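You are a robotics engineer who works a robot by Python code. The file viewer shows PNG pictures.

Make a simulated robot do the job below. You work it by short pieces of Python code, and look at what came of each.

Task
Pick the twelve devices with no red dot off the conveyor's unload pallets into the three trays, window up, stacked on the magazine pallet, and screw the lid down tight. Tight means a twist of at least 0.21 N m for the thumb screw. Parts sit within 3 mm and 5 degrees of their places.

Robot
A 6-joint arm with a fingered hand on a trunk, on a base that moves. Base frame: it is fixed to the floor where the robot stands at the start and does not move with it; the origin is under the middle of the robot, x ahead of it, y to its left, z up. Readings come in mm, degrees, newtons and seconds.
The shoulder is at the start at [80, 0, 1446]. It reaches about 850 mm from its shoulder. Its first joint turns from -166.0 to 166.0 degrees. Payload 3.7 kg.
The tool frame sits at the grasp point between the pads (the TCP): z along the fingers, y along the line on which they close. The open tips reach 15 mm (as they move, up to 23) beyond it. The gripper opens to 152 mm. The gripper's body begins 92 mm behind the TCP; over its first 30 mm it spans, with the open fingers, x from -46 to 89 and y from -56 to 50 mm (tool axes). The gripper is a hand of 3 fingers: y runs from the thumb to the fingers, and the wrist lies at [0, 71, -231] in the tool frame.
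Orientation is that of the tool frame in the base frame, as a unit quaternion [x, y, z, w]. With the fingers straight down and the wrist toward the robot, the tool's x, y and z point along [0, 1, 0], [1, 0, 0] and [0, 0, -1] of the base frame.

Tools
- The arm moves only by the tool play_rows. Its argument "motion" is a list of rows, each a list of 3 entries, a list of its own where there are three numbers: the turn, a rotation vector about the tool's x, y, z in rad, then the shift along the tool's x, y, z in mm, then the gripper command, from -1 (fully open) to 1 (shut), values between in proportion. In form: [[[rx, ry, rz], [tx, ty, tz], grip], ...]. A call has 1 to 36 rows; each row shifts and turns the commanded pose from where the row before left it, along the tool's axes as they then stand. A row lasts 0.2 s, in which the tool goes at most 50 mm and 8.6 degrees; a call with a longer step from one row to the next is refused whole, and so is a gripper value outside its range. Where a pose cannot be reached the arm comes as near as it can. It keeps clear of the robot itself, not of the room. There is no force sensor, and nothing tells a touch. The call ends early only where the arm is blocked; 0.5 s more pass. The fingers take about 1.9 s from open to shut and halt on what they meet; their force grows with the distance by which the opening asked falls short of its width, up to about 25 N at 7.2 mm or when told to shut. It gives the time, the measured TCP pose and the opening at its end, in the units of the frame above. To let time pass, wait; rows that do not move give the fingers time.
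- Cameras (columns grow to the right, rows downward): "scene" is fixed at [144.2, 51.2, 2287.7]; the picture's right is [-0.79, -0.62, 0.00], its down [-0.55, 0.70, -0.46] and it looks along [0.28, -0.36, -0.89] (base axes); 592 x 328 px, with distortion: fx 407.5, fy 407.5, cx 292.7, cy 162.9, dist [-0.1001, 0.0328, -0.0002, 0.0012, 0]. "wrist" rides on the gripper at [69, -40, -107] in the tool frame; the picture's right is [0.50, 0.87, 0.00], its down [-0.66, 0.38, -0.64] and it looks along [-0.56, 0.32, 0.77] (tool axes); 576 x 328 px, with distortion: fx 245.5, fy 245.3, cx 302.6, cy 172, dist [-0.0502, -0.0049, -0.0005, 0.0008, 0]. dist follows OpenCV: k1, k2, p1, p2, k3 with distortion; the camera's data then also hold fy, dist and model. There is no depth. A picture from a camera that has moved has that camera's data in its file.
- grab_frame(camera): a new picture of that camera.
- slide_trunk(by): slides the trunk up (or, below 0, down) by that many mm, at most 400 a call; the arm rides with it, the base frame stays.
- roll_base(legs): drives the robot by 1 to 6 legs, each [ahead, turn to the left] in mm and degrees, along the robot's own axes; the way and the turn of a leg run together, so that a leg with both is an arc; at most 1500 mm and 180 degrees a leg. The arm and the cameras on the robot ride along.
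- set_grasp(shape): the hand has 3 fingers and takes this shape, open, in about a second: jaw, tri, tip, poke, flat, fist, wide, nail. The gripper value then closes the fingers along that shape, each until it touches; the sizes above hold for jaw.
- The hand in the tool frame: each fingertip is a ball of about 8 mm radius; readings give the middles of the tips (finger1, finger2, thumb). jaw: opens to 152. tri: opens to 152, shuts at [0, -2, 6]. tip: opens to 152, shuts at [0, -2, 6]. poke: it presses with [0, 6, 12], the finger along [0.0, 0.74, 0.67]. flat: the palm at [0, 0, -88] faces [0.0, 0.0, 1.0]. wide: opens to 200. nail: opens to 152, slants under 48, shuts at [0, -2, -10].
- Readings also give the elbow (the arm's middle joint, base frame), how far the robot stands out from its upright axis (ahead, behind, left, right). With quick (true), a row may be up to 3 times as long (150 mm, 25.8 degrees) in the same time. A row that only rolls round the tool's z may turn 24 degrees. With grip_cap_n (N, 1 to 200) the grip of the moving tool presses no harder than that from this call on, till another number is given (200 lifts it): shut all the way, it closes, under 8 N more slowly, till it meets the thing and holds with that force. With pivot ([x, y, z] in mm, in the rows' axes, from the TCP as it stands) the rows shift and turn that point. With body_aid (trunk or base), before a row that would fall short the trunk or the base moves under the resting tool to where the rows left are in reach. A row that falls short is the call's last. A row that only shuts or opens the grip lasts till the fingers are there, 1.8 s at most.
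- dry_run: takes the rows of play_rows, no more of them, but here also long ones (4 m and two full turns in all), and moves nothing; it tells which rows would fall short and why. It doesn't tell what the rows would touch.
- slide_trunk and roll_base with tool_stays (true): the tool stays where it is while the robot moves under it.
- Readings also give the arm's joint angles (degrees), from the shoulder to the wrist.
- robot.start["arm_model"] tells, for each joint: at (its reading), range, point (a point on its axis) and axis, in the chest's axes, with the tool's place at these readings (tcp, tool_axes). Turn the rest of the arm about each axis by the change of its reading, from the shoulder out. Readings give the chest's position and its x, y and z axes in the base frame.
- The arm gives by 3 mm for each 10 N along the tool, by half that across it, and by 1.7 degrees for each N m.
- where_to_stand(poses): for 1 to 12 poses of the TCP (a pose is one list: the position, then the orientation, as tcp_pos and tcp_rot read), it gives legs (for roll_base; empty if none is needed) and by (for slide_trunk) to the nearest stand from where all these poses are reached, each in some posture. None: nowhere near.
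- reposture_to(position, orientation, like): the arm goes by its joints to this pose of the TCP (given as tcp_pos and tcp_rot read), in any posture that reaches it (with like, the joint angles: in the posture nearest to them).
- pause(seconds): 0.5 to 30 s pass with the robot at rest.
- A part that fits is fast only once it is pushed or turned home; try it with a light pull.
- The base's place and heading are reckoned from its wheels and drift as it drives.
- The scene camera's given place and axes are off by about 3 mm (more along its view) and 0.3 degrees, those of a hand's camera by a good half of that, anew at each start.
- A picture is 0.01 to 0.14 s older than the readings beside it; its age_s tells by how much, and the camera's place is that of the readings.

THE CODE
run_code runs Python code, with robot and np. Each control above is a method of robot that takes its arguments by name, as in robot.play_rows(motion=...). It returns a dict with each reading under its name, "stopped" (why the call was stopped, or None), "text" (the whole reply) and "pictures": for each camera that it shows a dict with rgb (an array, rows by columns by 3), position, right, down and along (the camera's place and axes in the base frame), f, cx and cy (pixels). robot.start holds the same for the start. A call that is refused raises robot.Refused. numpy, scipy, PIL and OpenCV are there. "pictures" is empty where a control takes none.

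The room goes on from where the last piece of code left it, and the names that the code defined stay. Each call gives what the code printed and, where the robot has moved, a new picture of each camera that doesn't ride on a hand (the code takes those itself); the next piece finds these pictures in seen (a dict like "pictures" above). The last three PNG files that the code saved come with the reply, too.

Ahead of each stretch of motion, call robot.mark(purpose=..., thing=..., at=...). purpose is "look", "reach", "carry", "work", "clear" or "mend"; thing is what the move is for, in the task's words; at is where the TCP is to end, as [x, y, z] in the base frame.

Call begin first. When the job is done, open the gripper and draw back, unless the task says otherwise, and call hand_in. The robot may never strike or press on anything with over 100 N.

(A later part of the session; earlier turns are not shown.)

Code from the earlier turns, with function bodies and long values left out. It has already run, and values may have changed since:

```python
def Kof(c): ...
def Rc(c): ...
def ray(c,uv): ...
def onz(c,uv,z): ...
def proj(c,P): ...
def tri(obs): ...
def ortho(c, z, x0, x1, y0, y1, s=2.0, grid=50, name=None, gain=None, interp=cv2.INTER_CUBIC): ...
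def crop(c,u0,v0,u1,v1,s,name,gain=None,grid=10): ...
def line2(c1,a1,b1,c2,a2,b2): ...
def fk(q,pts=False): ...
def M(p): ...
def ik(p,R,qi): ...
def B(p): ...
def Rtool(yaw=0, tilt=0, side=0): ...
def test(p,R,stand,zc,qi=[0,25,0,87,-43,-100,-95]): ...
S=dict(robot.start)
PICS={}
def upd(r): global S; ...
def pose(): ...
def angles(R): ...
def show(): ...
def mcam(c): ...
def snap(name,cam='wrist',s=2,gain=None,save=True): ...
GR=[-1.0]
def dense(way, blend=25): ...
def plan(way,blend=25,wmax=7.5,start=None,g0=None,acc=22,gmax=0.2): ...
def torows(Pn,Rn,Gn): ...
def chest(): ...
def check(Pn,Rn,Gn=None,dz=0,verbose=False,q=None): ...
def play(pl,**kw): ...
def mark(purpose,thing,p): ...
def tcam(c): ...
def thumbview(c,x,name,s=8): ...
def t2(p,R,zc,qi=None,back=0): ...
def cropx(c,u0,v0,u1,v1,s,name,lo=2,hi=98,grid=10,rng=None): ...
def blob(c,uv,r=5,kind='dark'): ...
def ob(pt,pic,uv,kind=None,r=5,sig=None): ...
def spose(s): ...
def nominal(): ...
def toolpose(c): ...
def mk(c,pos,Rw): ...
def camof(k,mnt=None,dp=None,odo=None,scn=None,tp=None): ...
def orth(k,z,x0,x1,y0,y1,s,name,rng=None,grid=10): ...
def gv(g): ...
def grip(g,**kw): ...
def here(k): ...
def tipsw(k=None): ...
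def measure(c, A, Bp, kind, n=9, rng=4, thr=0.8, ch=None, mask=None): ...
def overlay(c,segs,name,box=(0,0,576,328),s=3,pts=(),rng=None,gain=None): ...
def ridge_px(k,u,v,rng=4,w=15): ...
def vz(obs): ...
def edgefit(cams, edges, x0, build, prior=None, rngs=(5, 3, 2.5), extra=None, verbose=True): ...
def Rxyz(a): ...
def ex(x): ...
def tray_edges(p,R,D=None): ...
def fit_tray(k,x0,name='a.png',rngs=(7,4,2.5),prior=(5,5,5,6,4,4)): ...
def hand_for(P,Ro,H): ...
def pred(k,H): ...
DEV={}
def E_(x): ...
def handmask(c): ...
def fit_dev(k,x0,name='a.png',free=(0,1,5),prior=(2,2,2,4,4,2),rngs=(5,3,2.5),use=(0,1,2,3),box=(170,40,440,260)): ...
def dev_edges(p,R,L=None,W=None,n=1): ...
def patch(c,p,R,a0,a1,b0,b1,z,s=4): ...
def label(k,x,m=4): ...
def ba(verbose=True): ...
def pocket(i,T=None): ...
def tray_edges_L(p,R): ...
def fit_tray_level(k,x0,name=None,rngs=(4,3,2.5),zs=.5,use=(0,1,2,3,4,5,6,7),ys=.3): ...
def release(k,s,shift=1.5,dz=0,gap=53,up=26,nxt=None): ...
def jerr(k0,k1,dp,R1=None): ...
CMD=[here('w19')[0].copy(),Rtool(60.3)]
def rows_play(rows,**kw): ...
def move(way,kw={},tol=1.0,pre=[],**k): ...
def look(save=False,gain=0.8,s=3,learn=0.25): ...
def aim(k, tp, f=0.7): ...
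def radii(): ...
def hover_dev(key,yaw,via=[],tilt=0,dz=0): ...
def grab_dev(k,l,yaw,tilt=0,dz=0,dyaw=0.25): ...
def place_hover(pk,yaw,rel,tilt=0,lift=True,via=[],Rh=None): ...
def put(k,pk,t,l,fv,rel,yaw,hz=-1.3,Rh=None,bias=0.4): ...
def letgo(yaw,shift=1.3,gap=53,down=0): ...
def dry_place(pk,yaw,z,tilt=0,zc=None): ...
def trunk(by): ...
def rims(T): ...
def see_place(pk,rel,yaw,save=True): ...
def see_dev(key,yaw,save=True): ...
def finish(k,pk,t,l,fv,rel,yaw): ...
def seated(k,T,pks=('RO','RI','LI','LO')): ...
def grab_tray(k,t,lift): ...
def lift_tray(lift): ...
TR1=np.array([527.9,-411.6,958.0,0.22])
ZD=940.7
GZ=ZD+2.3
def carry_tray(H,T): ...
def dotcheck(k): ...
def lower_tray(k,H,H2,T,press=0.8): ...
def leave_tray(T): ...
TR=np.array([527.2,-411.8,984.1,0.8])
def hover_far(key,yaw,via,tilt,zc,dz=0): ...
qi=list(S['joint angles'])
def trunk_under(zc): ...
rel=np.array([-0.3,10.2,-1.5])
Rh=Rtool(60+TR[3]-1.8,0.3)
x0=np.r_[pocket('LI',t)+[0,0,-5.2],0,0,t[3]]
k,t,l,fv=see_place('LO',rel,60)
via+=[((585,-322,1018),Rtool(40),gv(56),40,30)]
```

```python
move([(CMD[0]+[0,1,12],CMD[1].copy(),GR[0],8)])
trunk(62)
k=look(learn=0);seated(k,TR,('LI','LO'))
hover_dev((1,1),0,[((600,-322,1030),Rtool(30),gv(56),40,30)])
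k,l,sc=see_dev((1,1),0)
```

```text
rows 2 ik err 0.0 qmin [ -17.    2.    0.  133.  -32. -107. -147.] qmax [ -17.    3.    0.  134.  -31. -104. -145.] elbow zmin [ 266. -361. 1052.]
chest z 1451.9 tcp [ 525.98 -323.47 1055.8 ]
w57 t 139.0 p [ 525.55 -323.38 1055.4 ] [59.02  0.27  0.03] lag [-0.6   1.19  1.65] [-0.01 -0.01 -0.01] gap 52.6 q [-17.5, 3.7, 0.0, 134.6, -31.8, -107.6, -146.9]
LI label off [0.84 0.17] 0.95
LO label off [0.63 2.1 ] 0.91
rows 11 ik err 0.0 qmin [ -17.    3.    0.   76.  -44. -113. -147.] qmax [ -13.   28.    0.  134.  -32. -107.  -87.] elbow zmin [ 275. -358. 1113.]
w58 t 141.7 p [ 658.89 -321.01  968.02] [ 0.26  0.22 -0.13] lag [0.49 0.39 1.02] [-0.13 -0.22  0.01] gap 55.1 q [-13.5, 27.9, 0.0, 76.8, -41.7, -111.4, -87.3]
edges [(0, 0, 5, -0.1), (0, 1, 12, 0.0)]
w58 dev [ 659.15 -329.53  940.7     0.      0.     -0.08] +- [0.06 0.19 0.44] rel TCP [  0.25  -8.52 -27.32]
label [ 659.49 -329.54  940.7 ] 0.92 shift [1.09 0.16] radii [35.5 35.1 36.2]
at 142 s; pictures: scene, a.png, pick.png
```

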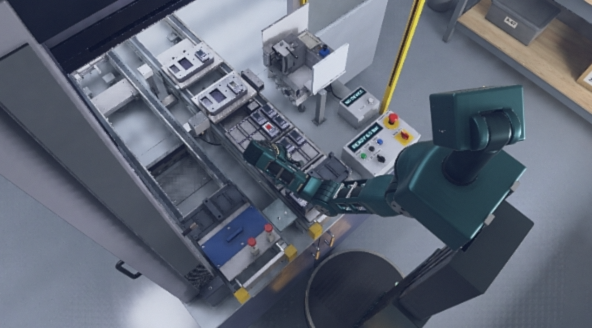

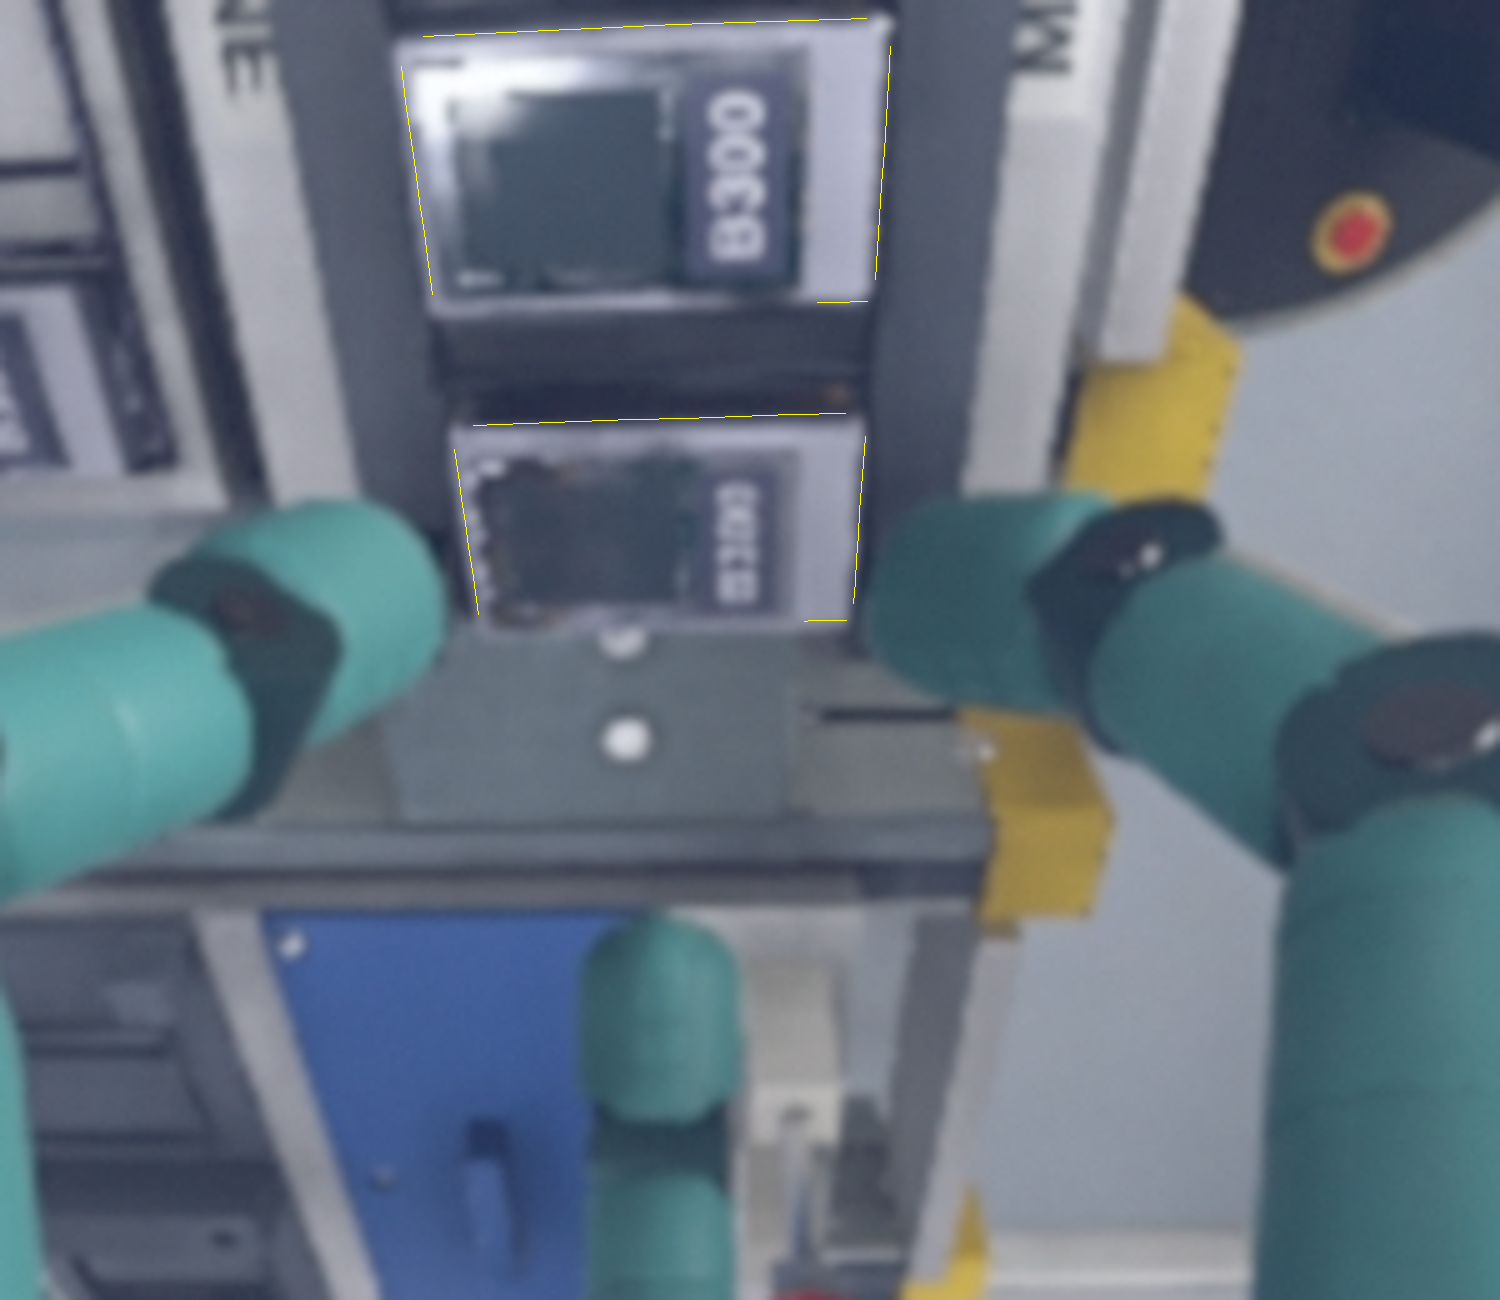

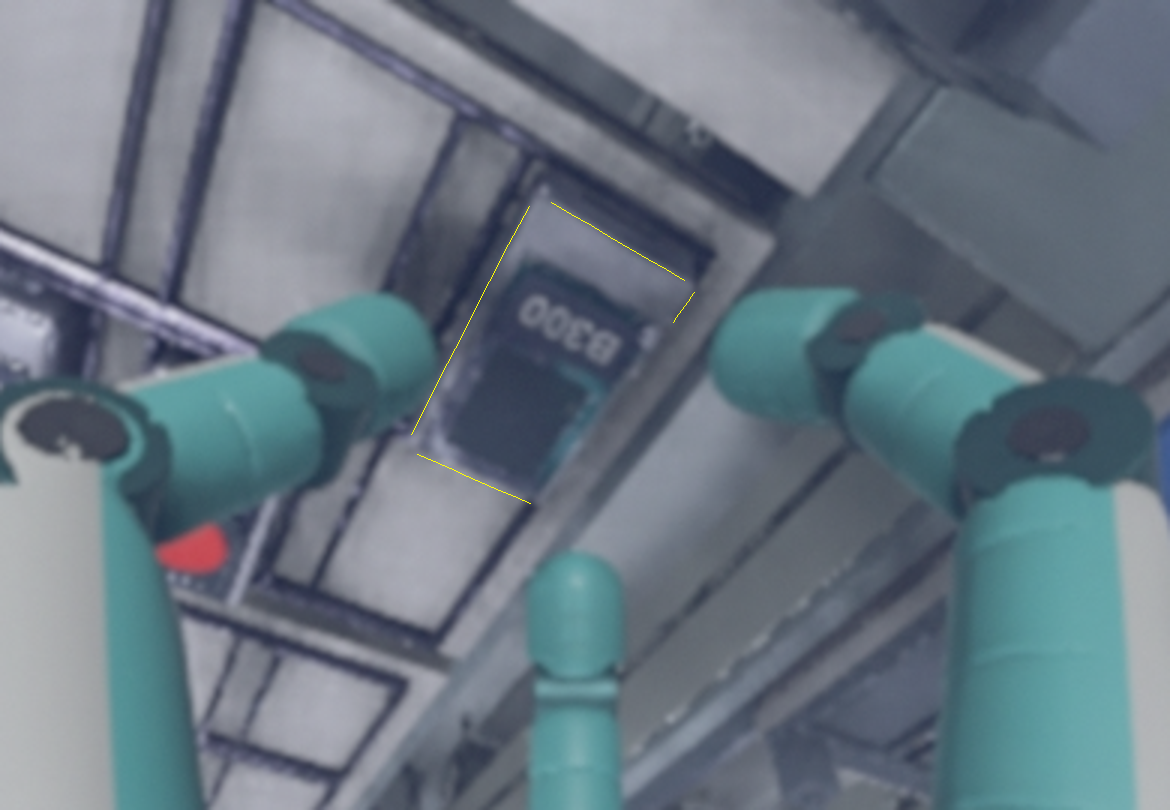

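```python
orth('w57',978.9,485,570,-400,-290,9,'a.png',rng=(20,200))
print(TR1)
T1_=np.array([527.7,-411.5,958.3,0.8])
for kk in ('w33','w12','w19'):
    for pk in ('RO','RI','LI','LO'):
        x0=np.r_[pocket(pk,T1_)+[0,0,-5.2],0,0,.8];l_,sc=label(kk,x0);print(kk,pk,(l_-x0[:3])[:2],round(sc,2))
for key in [(2,2),(1,1),(2,3)]:
    print(key,label('w57',np.r_[DEV[key][:2],ZD,0,0,.25]))
```

```text
[ 527.9  -411.6   958.      0.22]
w33 RO [-1.6   0.13] 0.85
w33 RI [-0.94  2.58] 0.52
w33 LI [-0.59  4.09] 0.77
w33 LO [0.6 4.1] 0.81
w12 RO [-3.11  0.86] 0.17
w12 RI [-0.06 -2.47] 0.32
w12 LI [-1.82 -1.68] 0.38
w12 LO [-0.47 -4.1 ] -0.05
w19 RO [-4.04 -4.15] 0.0
w19 RI [ 4.12 -1.79] 0.16
w19 LI [-0.22  0.34] 0.93
w19 LO [4.04 4.15] 0.22
(2, 2) (array([ 732.7 , -383.29,  940.7 ]), 0.7852991819381714)
(1, 1) (array([ 659.74, -328.1 ,  940.7 ]), 0.8277775645256042)
(2, 3) (array([ 727.22, -441.81,  940.7 ]), 0.0)
at 142 s; pictures: a.png
```

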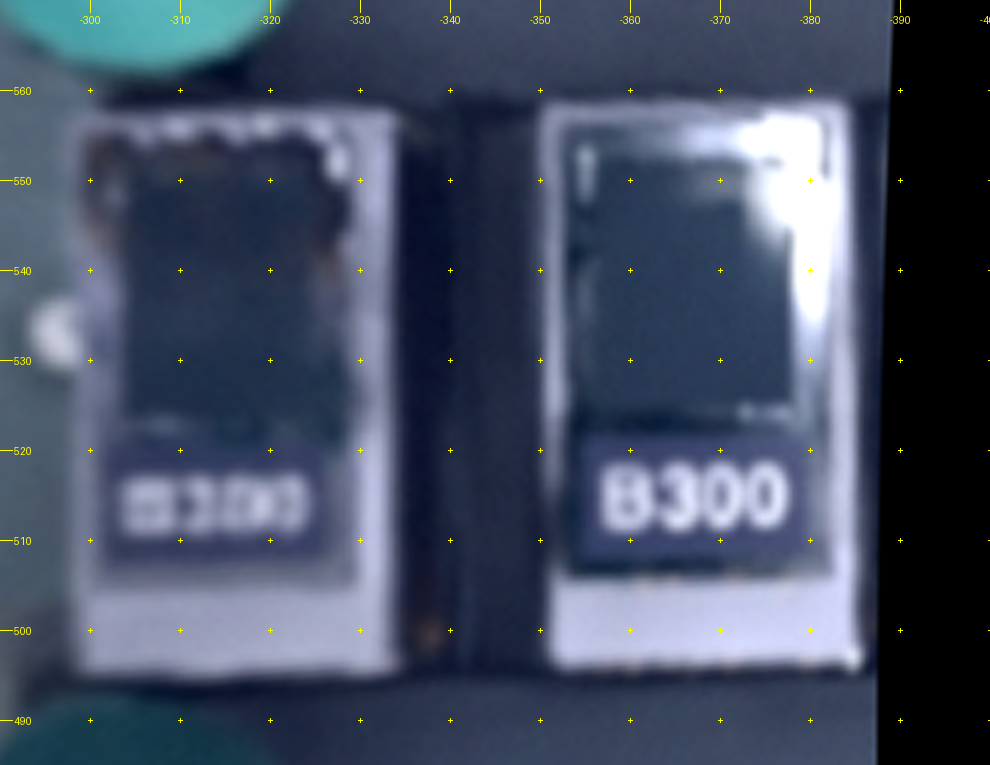

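```python
k2,rel=grab_dev(k,l,0,0,-0.5)
mark('carry','device to its pocket in the tray',pocket('RI')+[0,9,3])
move([(CMD[0]+[0,0,10],CMD[1],GR[0],8)])
trunk(24)
place_hover('RI',0,rel,lift=False,via=[(CMD[0]+[-12,-12,28],CMD[1],GR[0],30,14)])
k,t,l,fv=see_place('RI',rel,0)
```

```text
rows 4 ik err 0.0 qmin [ -13.   28.    0.   71.  -42. -111.  -87.] qmax [ -13.   28.    0.   76.  -40. -107.  -84.] elbow zmin [ 405. -324. 1166.]
w59 t 143.8 p [ 658.84 -320.53  945.32] [ 0.33  0.21 -0.08] lag [-0.22  0.71  3.36] [-0.08 -0.21  0.08] gap 46.5 q [-13.5, 27.5, 0.0, 72.5, -40.5, -107.7, -84.1]
radii [27.7 28.8 32.4] tips [[634.7, -307.0, 939.8], [684.0, -306.4, 940.4], [659.3, -352.9, 938.0]]
label [ 659.6  -330.19  940.7 ] 0.9265527129173279 rel [ 0.76 -9.66 -4.62]
rows 2 ik err 0.0 qmin [ -13.   28.    0.   71.  -41. -109.  -85.] qmax [ -13.   28.    0.   73.  -40. -107.  -84.] elbow zmin [ 405. -324. 1166.]
chest z 1477.5 tcp [ 657.73 -320.67  977.6 ]
rows 8 ik err 0.0 qmin [ -13.    4.    0.   73.  -45. -115. -112.] qmax [   3.   28.    0.  117.  -41. -109.  -85.] elbow zmin [ 281. -376. 1139.]
w60 t 147.7 p [ 526.27 -446.06 1007.48] [ 0.87 -0.3   0.08] lag [-0.78  0.33  0.76] [0.08 0.3  0.07] gap 41.2 q [2.7, 4.0, 0.0, 115.1, -43.7, -111.7, -110.3]
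label [ 527.87 -456.81 1002.86] 0.36 rel [  1.61 -10.74  -4.62] finger v -6.8 radii [28.9 29.1 28.2] off pocket [ 0.46 -1.21 18.76]
at 148 s; pictures: scene, place.png
```

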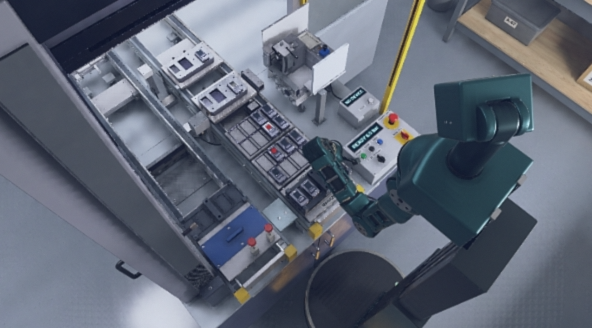

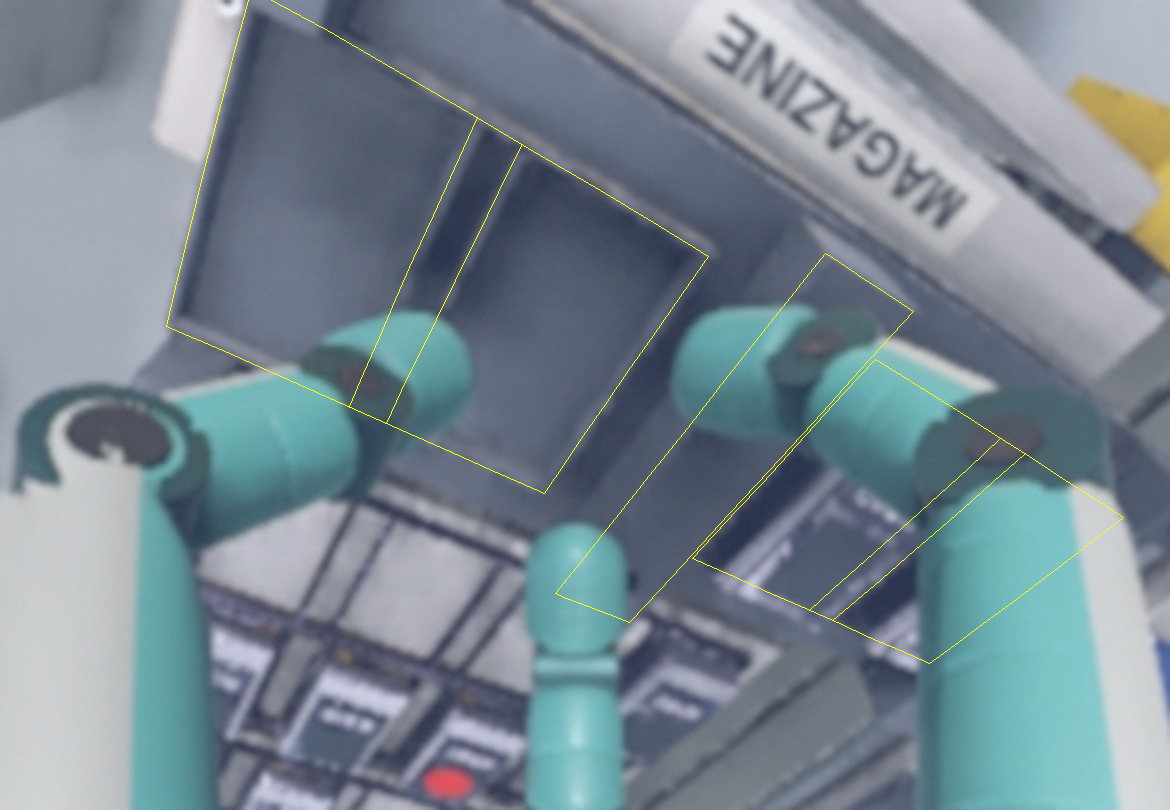

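```python
print(label('w60',np.r_[DEV[(1,1)][:2],ZD,0,0,.25]),label('w60',np.r_[DEV[(2,3)][:2],ZD,0,0,.25]))
segs=[e[:2] for key in [(1,1),(2,2),(2,3)] for e in dev_edges(np.r_[DEV[key][:2],ZD],Rxyz([0,0,.25]))]
overlay(camof('w60'),segs,'a.png',(200,190,380,290),7,gain=.8)
cropx(PICS['w59'],200,60,400,220,6,'b.png')
snap('s4','scene',save=False);crop(PICS['s4'],230,120,340,220,10,'c.png',gain=.8)
```

```text
(array([ 659.74, -328.04,  940.7 ]), 0.788875937461853) (array([ 733.45, -436.53,  940.7 ]), 0.7531408667564392)
at 148 s; pictures: a.png, b.png, c.png
```

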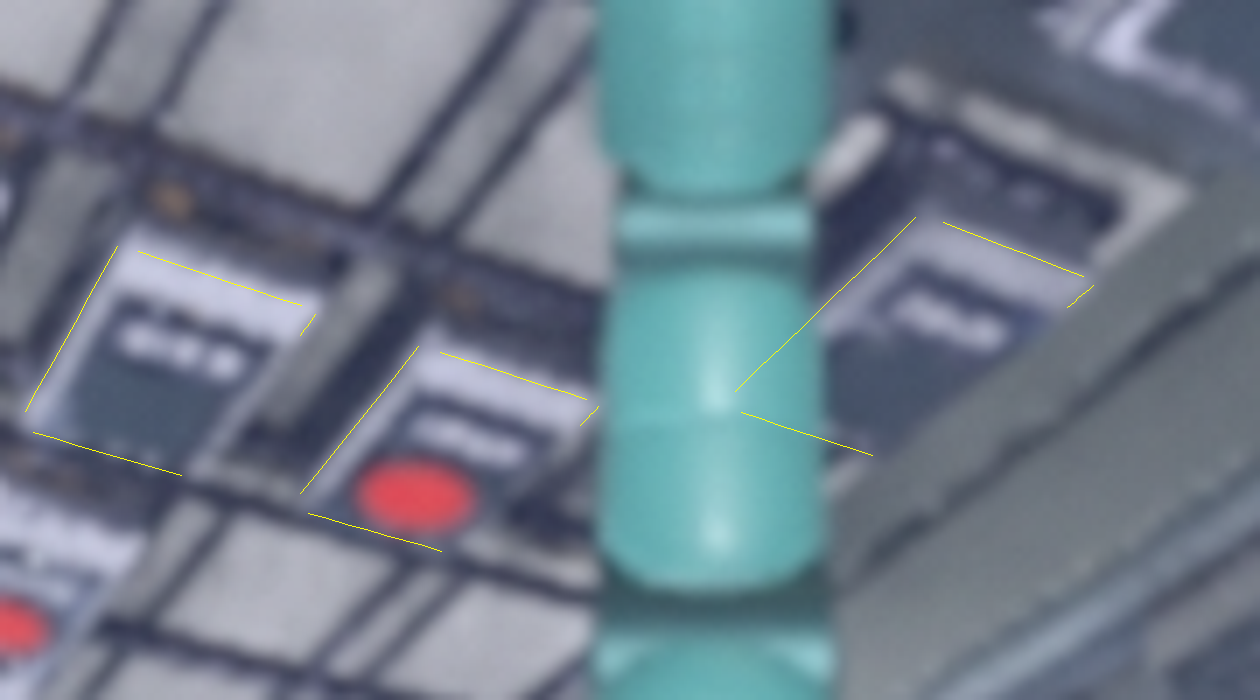

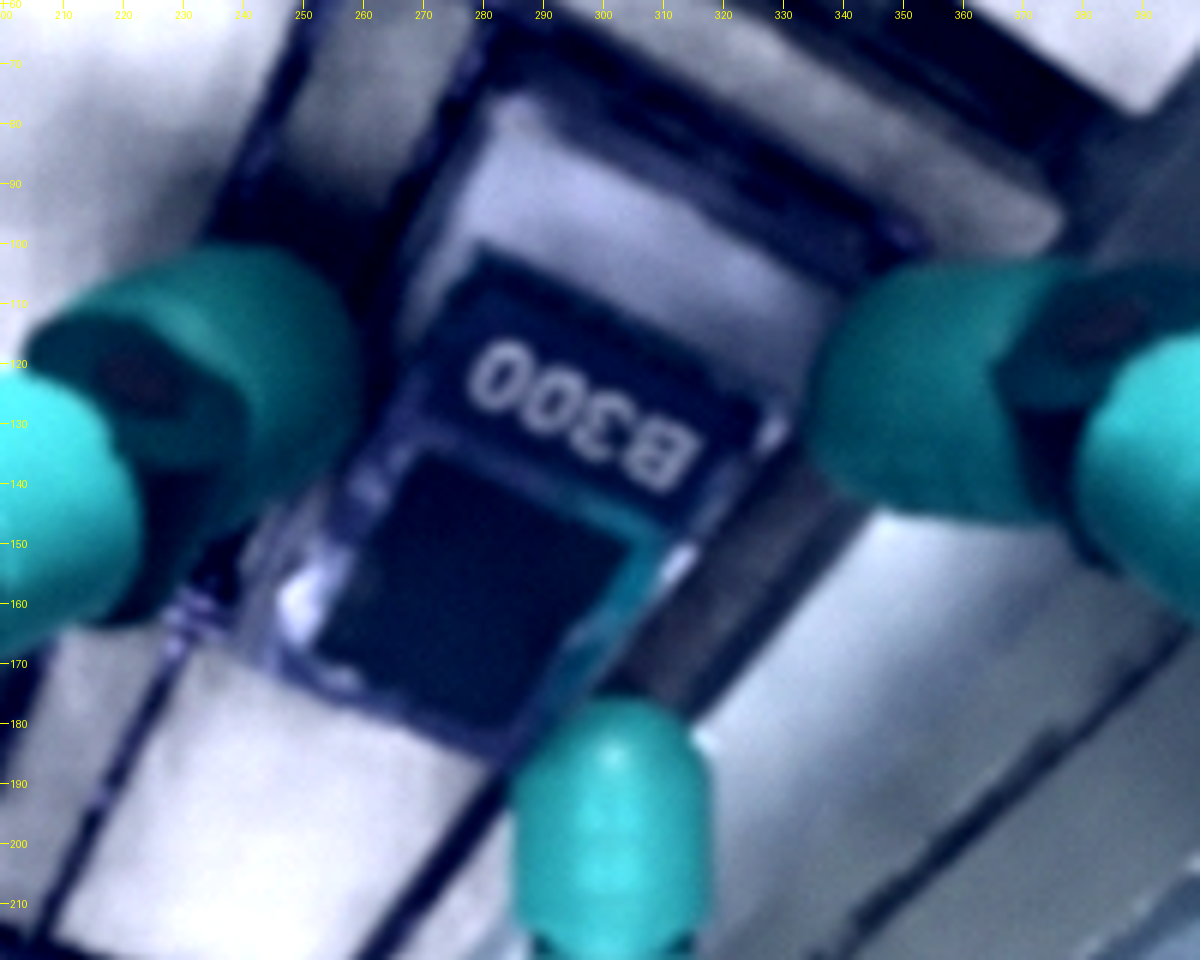

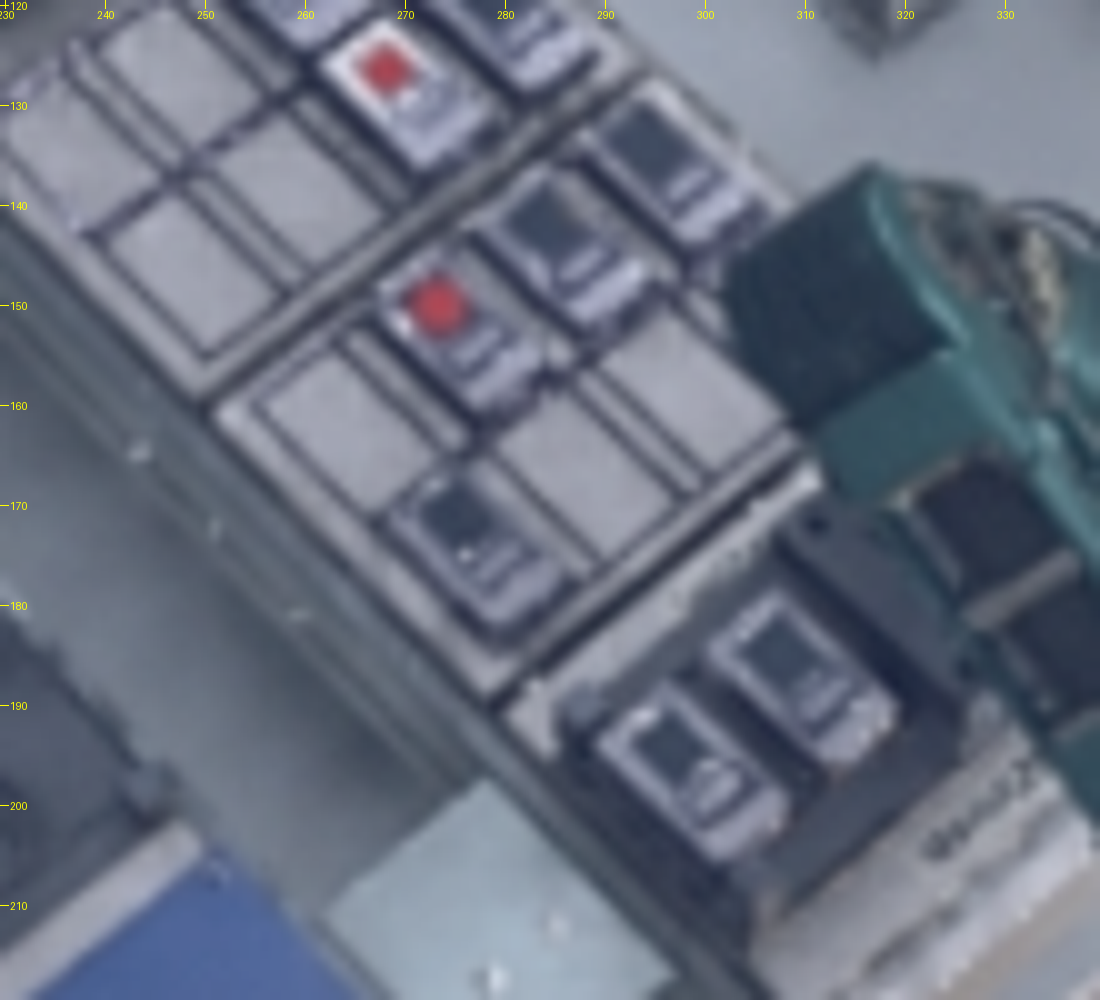

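```python
I1=orth('w60',TR[2]-17,480,575,-535,-415,8,'a.png',rng=(30,150))
I2=orth('w26',958.3-17,480,575,-535,-415,8,'b.png',rng=(30,150))
```

```text
at 148 s; pictures: a.png, b.png
```

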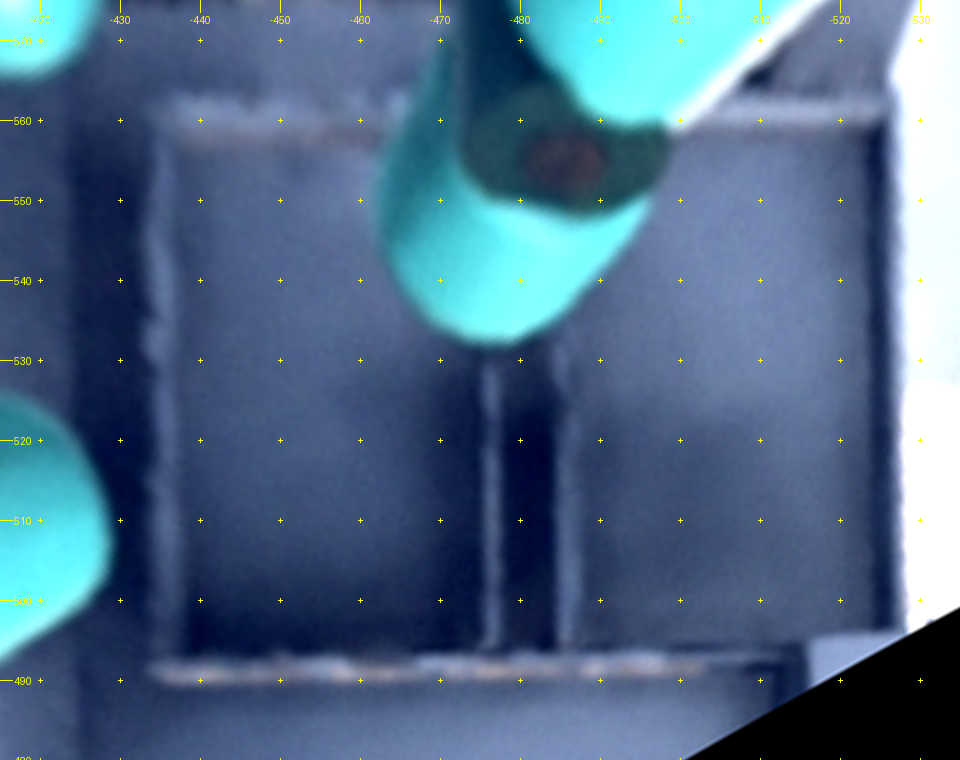

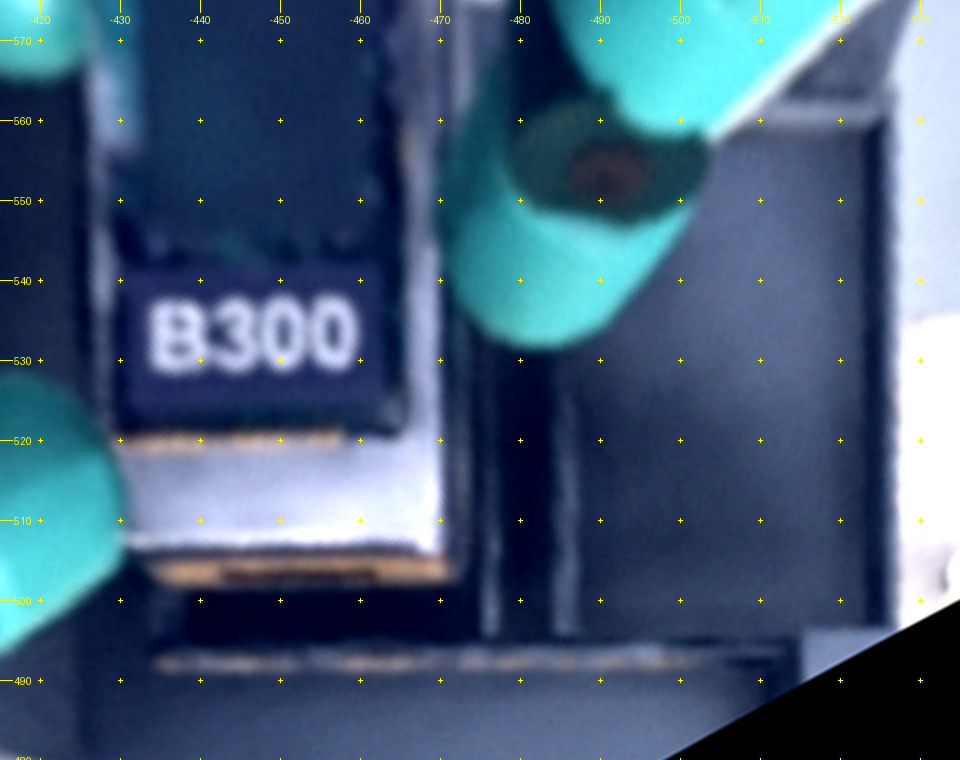

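```python
def grab_dev(k,l,yaw,tilt=0,dz=-0.8,dyaw=0.25):
    s=1 if yaw>30 else -1;R=Rtool(yaw+dyaw,tilt);want=np.array([l[0],l[1]-s*8.5,GZ+dz])
    tp=aim(k,want)
    move([(tp+[0,0,13],R,GR[0],12,0),(tp,R,GR[0],6)])
    k1=look(learn=0);e=want-here(k1)[0]
    if e[2]<-0.9:
        d=np.array([0,0,max(e[2],-3.5)]);print('further down',d)
        rows_play([[[0,0,0],(CMD[1].T@d).tolist(),GR[0]],[[0,0,0],[0,0,0],GR[0]]])
        k1=look(learn=0);assert here(k1)[0][2]<want[2]+1.4,'cannot get down'
    rows_play([[[0,0,0],[0,0,0],gv(42)]],grip_cap_n=6)
    k2=look(learn=0.15);p=here(k2)[0];T=tipsw(k2);print('radii',radii(),'tips',T.round(1).tolist())
    l2,sc=label(k2,np.r_[l[:2],ZD,0,0,0]);print('label',l2,sc,'rel',l2-p)
    assert 44<S['finger_gap']<54 and radii().min()>24 and T[:,2].max()<ZD-2.2,'odd grip'
    return k2,l2-p
def see_place(pk,rel,yaw,save=True):
    k=look(save=False);p=here(k)[0];s=1 if yaw>30 else -1
    if s>0:
        t=fit_tray_level(k,TR,None,use=(0,1,2,3,4,5) if pk=='LI' else (2,3));t=TR+np.clip(t-TR,-1.5,1.5)*[.7,.7,0,0]
    else: t=TR+OFF0
    l,sc=label(k,np.r_[p+[rel[0],s*9.9,rel[2]],0,0,0]);T=tipsw(k);pair=[0,2] if s>0 else [0,1];sg=1 if s>0 else 2
    fv=(T[pair,1].mean()+T[sg,1])/2
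    print('label',l,round(sc,2),'rel',l-p,'finger v',round(fv-p[1],1),'radii',radii(),'off pocket',l-pocket(pk,t))
    if save: overlay(camof(k),rims(t),'place.png',(110,0,500,270),3,gain=.75)
    return k,t,l,fv
OFF0=np.array([-1.0,.2,0,0])
d=DEV[(1,1)];R=Rtool(.25);tp=np.array([659.2,d[1]+8.3,GZ+24])
mark('mend','device, row 1 place 1, missed by a shallow grip',np.r_[tp[:2],GZ])
move([(CMD[0]+[12,10,10],R,gv(46),25,14),((590,-385,1016),R,gv(56),42,30),(tp+[0,0,18],R,gv(56),42,16),(tp,R,gv(56),14)],acc=18)
k,l,sc=see_dev((1,1),0)
k2,rel=grab_dev(k,l,0)
```

```text
rows 8 ik err 4.2 qmin [ -13.    4.    0.   71.  -45. -115. -110.] qmax [   3.   28.    0.  116.  -40. -107.  -84.] elbow zmin [ 281. -376. 1139.]
[ 527. -446. 1007.] [   3.    4.    0.  116.  -44. -112. -110.] 0.0 elb [ 281. -376. 1139.]
[ 535. -439. 1014.] [   1.    6.    0.  115.  -45. -114. -110.] 0.0 elb [ 292. -375. 1141.]
[ 554. -421. 1017.] [  -2.    9.    0.  111.  -45. -115. -108.] 1.0 elb [ 310. -370. 1146.]
[ 581. -394. 1015.] [  -6.   13.    0.  105.  -45. -115. -103.] 4.2 elb [ 333. -361. 1153.]
[ 608. -369. 1008.] [  -9.   18.    0.   96.  -44. -115.  -98.] 1.2 elb [ 359. -349. 1164.]
[ 634. -344.  996.] [ -11.   23.    0.   86.  -43. -113.  -92.] 0.0 elb [ 383. -337. 1176.]
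[ 653. -327.  988.] [ -13.   27.    0.   78.  -41. -111.  -88.] 0.0 elb [ 400. -327. 1188.]
[ 659. -321.  977.] [ -13.   28.    0.   73.  -41. -109.  -85.] 0.0 elb [ 406. -324. 1192.]
[ 659. -321.  967.] [ -13.   28.    0.   71.  -40. -107.  -84.] 0.0 elb [ 405. -324. 1191.]
rows 8 ik err 4.2 qmin [ -13.    4.    0.   71.  -45. -115. -110.] qmax [   3.   28.    0.  116.  -40. -107.  -84.] elbow zmin [ 281. -376. 1139.]
Traceback (most recent call last):
  File "code92", line 28, in <module>
    move([(CMD[0]+[12,10,10],R,gv(46),25,14),((590,-385,1016),R,gv(56),42,30),(tp+[0,0,18],R,gv(56),42,16),(tp,R,gv(56),14)],acc=18)
    ~~~~^^^^^^^^^^^^^^^^^^^^^^^^^^^^^^^^^^^^^^^^^^^^^^^^^^^^^^^^^^^^^^^^^^^^^^^^^^^^^^^^^^^^^^^^^^^^^^^^^^^^^^^^^^^^^^^^^^^^^^^^^^^^
  File "code43", line 12, in move
    if e>tol: check(*pl,verbose=True);raise RuntimeError('out of reach')
                                      ^^^^^^^^^^^^^^^^^^^^^^^^^^^^^^^^^^
RuntimeError: out of reach
at 148 s; pictures: none, as the robot has not moved
```

```python
move([(CMD[0]+[14,8,3],R,gv(46),25,14),((595,-392,1010),R,gv(56),42,30),(tp+[0,0,18],R,gv(56),42,16),(tp,R,gv(56),14)],acc=18)
k,l,sc=see_dev((1,1),0)
k2,rel=grab_dev(k,l,0)
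```

```text
rows 8 ik err 0.0 qmin [ -13.    4.    0.   71.  -45. -115. -110.] qmax [   3.   28.    0.  116.  -40. -107.  -84.] elbow zmin [ 281. -376. 1139.]
w61 t 149.7 p [ 658.76 -320.93  968.65] [ 0.2   0.02 -0.12] lag [-0.44  0.47  1.65] [-0.12 -0.02 -0.05] gap 54.5 q [-13.5, 27.5, 0.0, 71.6, -40.4, -107.2, -83.6]
edges [(0, 0, 8, -0.0), (0, 1, 12, 0.0)]
w61 dev [ 659.5  -332.33  940.7     0.      0.     -0.73] +- [0.06 0.11 0.38] rel TCP [  0.74 -11.39 -27.95]
label [ 659.74 -329.79  940.7 ] 0.89 shift [ 1.34 -0.09] radii [36.4 36.1 36.1]
rows 4 ik err 0.0 qmin [ -13.   28.    0.   65.  -40. -107.  -84.] qmax [ -13.   28.    0.   71.  -39. -103.  -80.] elbow zmin [ 405. -324. 1192.]
w62 t 150.9 p [ 658.35 -322.92  943.12] [ 0.21  0.05 -0.11] lag [-1.5  -0.54  1.79] [-0.11 -0.05 -0.04] gap 55.2 q [-13.2, 27.9, 0.0, 65.5, -39.4, -102.6, -80.0]
further down [ 0.    0.   -0.92]
w63 t 151.5 p [ 658.35 -322.84  943.02] [ 0.28  0.03 -0.08] lag [-1.5  -0.46  2.61] [-0.08 -0.03  0.03] gap 55.5 q [-13.2, 27.9, 0.0, 65.5, -39.4, -102.6, -80.0]
w64 t 152.4 p [ 658.56 -322.39  943.38] [ 0.19  0.04 -0.07] lag [-1.29 -0.01  2.96] [-0.07 -0.04 -0.06] gap 49.4 q [-13.2, 27.9, 0.0, 65.5, -39.3, -102.7, -79.9]
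radii [32.  33.  32.9] tips [[630.9, -306.4, 937.4], [687.4, -306.4, 937.3], [658.4, -355.3, 936.7]]
label [ 659.28 -330.98  940.7 ] 0.9397344589233398 rel [ 0.71 -8.58 -2.68]
at 152 s; pictures: scene, pick.png
```

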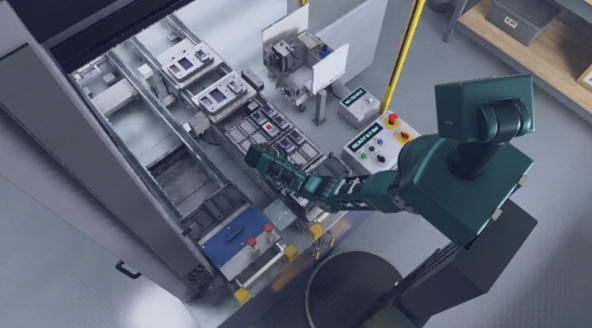

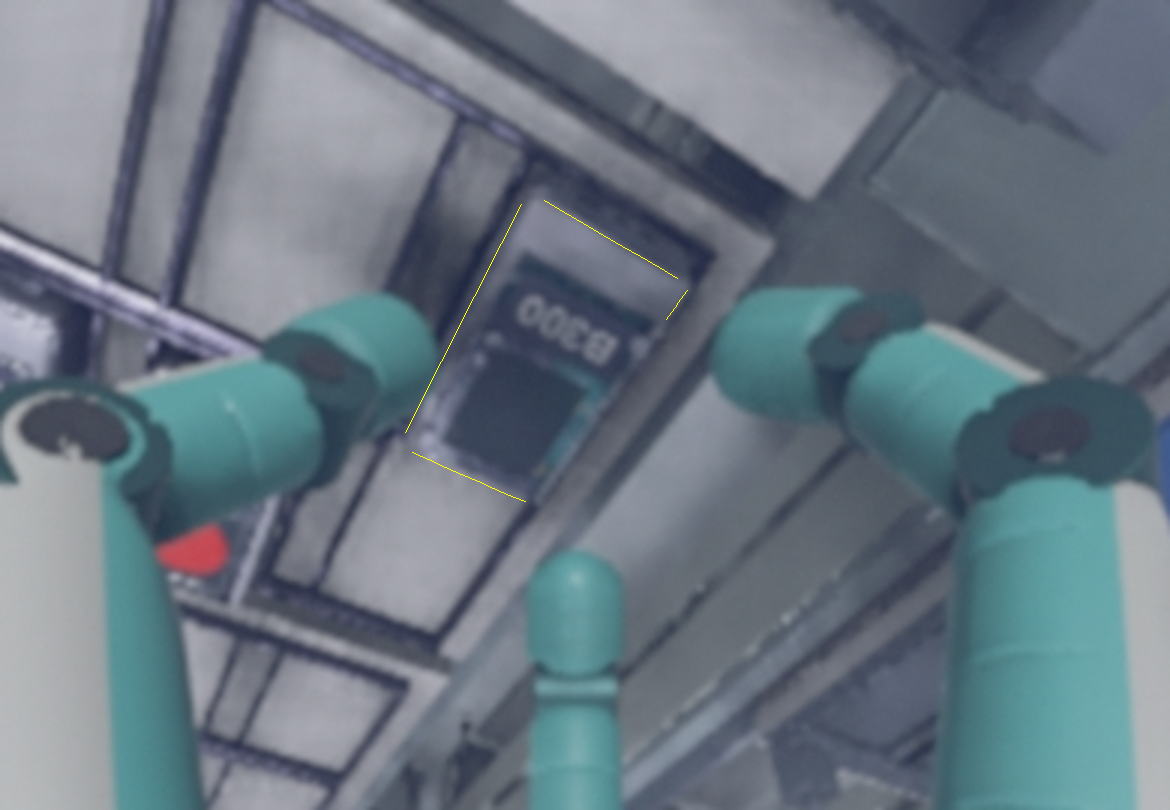

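```python
def lift_check(rel,yaw,pk,h=14):
    s=1 if yaw>30 else -1
    mark('carry','device to its pocket in the tray',pocket(pk)+[0,-s*9,3])
    move([(CMD[0]+[0,0,h],CMD[1],GR[0],8)])
    k=look(learn=.15);p=here(k)[0];l,sc=label(k,np.r_[p+[rel[0],s*9.5,rel[2]],0,0,0]);print('held',l-p,round(sc,2),radii())
    assert sc>.75 and abs(l[1]-p[1]-rel[1])<2.6 and abs(l[0]-p[0]-rel[0])<1.8 and S['finger_gap']>44.5,'hold changed'
    return k
k=lift_check(rel,0,'RI')
place_hover('RI',0,rel,lift=False,via=[(CMD[0]+[-3,-5,36],CMD[1],GR[0],30,14)])
k,t,l,fv=see_place('RI',rel,0)
```

```text
rows 2 ik err 0.0 qmin [ -13.   28.    0.   64.  -40. -104.  -81.] qmax [ -13.   28.    0.   68.  -39. -102.  -79.] elbow zmin [ 406. -324. 1195.]
w65 t 153.3 p [ 658.43 -322.51  955.6 ] [ 0.23  0.07 -0.19] lag [-1.23 -0.13  0.74] [-0.18 -0.06 -0.01] gap 47.8 q [-13.3, 27.4, 0.0, 68.8, -39.9, -104.9, -81.8]
held [ 0.87 -9.09 -2.68] 0.92 [30.4 29.8 32.9]
rows 9 ik err 0.0 qmin [ -13.    4.    0.   68.  -45. -115. -111.] qmax [   3.   28.    0.  117.  -40. -105.  -82.] elbow zmin [ 280. -376. 1141.]
w66 t 155.5 p [ 525.13 -446.91 1003.55] [ 0.7   0.3  -0.03] lag [-1.97 -0.51 -1.23] [-0.03 -0.3  -0.1 ] gap 48.1 q [2.7, 3.2, 0.0, 115.5, -43.5, -111.0, -109.6]
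label [ 526.18 -456.4  1000.87] 0.9 rel [ 1.06 -9.49 -2.68] finger v -8.9 radii [30.4 29.8 32.9] off pocket [-0.63 -0.8  16.77]
at 156 s; pictures: scene, place.png
```

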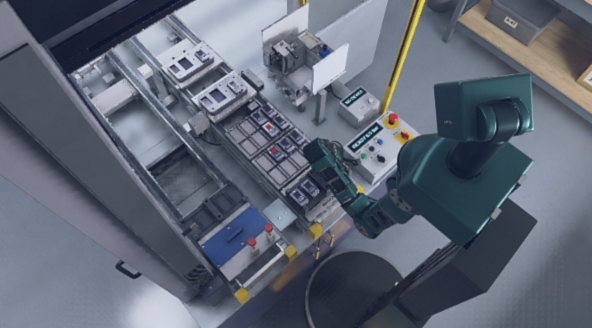

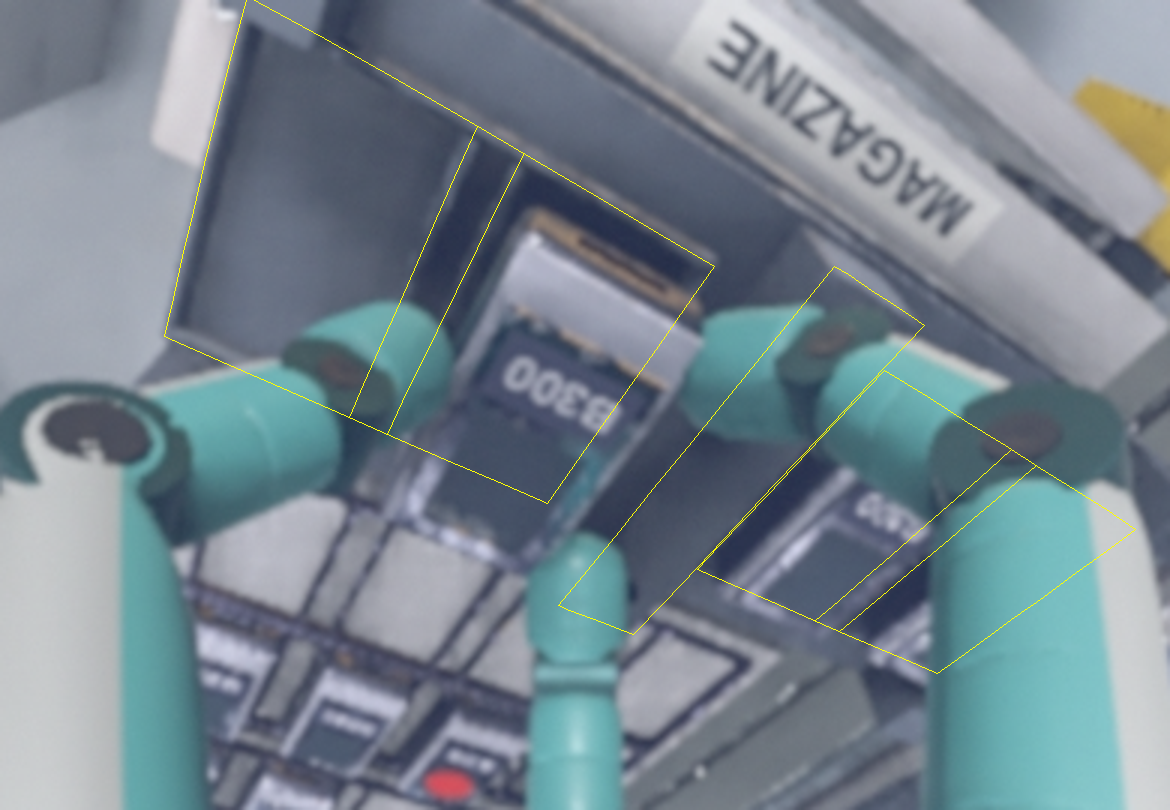

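```python
put(k,'RI',t,l,fv,rel,0,hz=1.6,bias=-0.2)
k,t,l,fv=see_place('RI',rel,0)
print(tipsw(k).round(1))
I1=orth(k,TR[2]-17,480,575,-535,-415,8,'a.png',rng=(30,150))
```

```text
rows 3 ik err 0.0 qmin [   3.    3.    0.  113.  -44. -111. -110.] qmax [   3.    4.    0.  115.  -43. -109. -107.] elbow zmin [ 274. -376. 1139.]
w67 t 156.4 p [ 526.44 -445.73  989.44] [ 0.68  0.28 -0.02] lag [-0.35  0.2   0.42] [-0.01 -0.21 -0.1 ] gap 48.1 q [2.5, 2.5, 0.0, 112.8, -42.7, -108.7, -107.1]
label [ 527.5  -455.29  986.76] 0.9 rel [ 1.06 -9.56 -2.68] finger v -8.9 radii [30.4 29.8 32.9] off pocket [0.69 0.31 2.66]
[[ 500.  -430.7  984.1]
 [ 552.1 -430.5  984.8]
 [ 526.6 -478.6  982.8]]
at 156 s; pictures: scene, place.png, a.png
```

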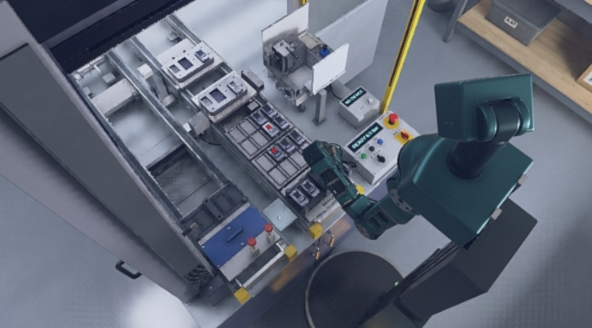

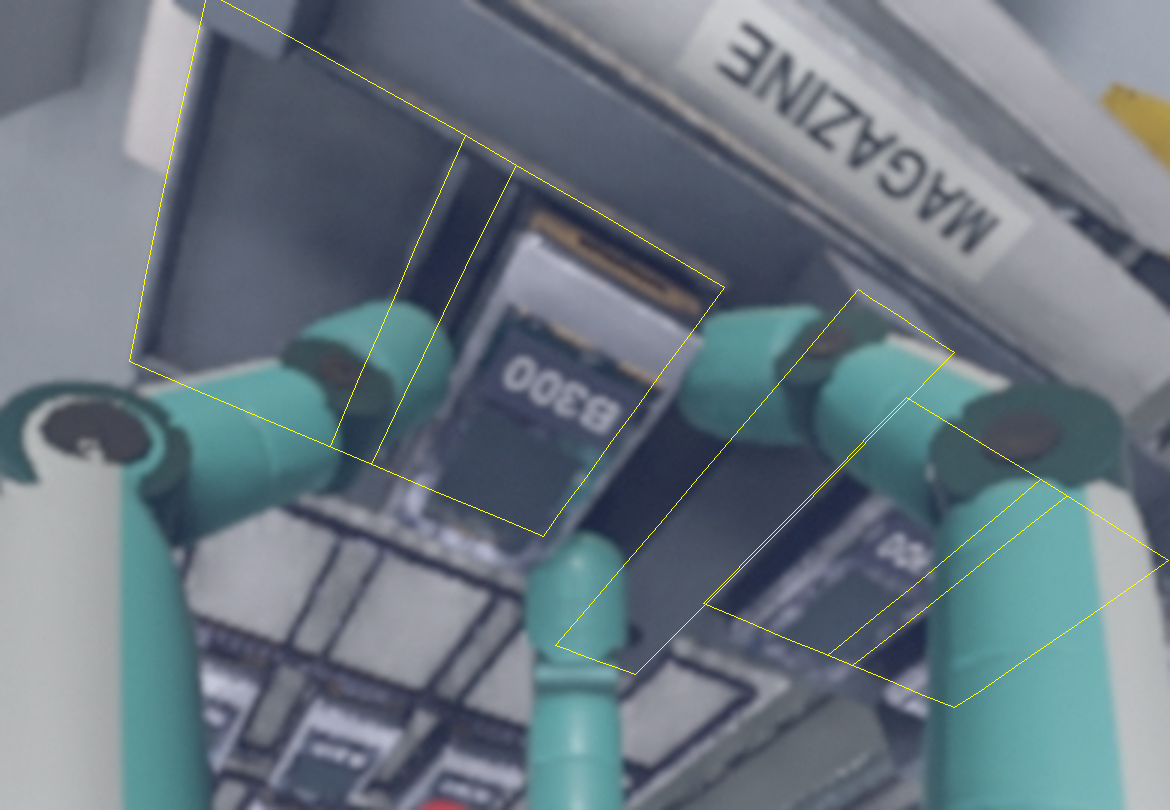

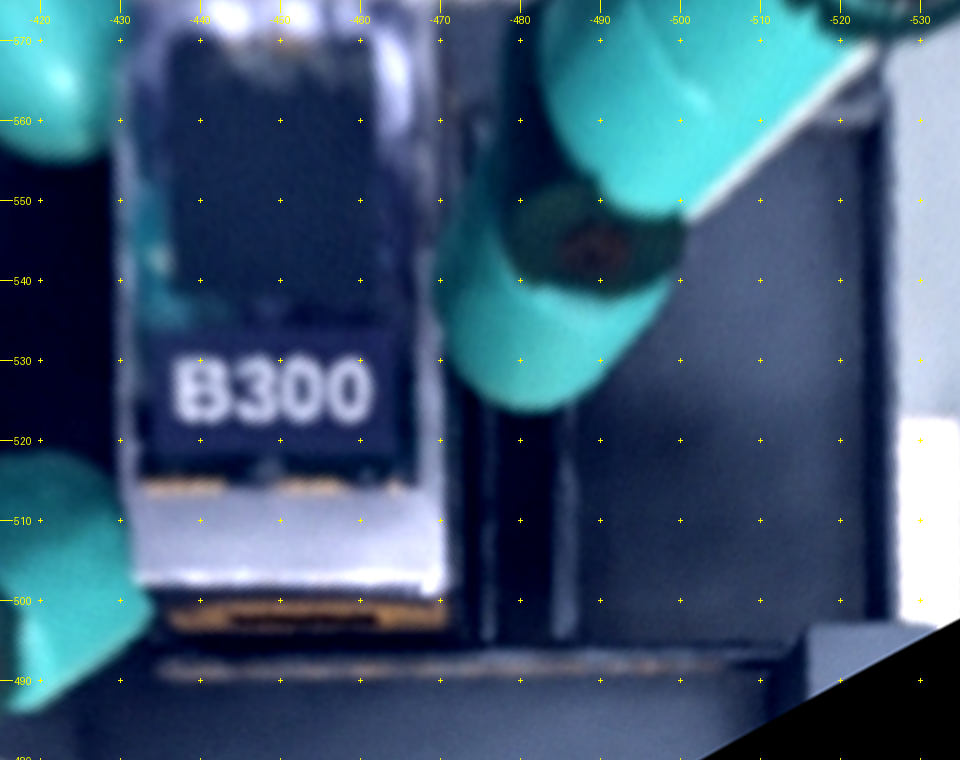

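```python
via=letgo(0,shift=1.6,gap=52,down=2.0)
move([via[0],(CMD[0]+[2,-2,26],CMD[1],gv(54),20)])
k=look(learn=.1);seated(k,TR+OFF0,('RI',))
```

```text
rows 3 ik err 0.0 qmin [   3.    2.    0.  112.  -44. -112. -112.] qmax [   3.    4.    0.  116.  -43. -108. -107.] elbow zmin [ 273. -376. 1139.]
w68 t 159.0 p [ 529.05 -451.05 1013.3 ] [0.67 0.35 0.03] lag [ 0.34 -1.57  0.67] [ 0.04 -0.22 -0.08] gap 55.5 q [3.4, 4.3, 0.0, 116.3, -43.8, -111.9, -111.5]
RI label off [1.15 0.11] 0.91
at 159 s; pictures: scene, a.png
```

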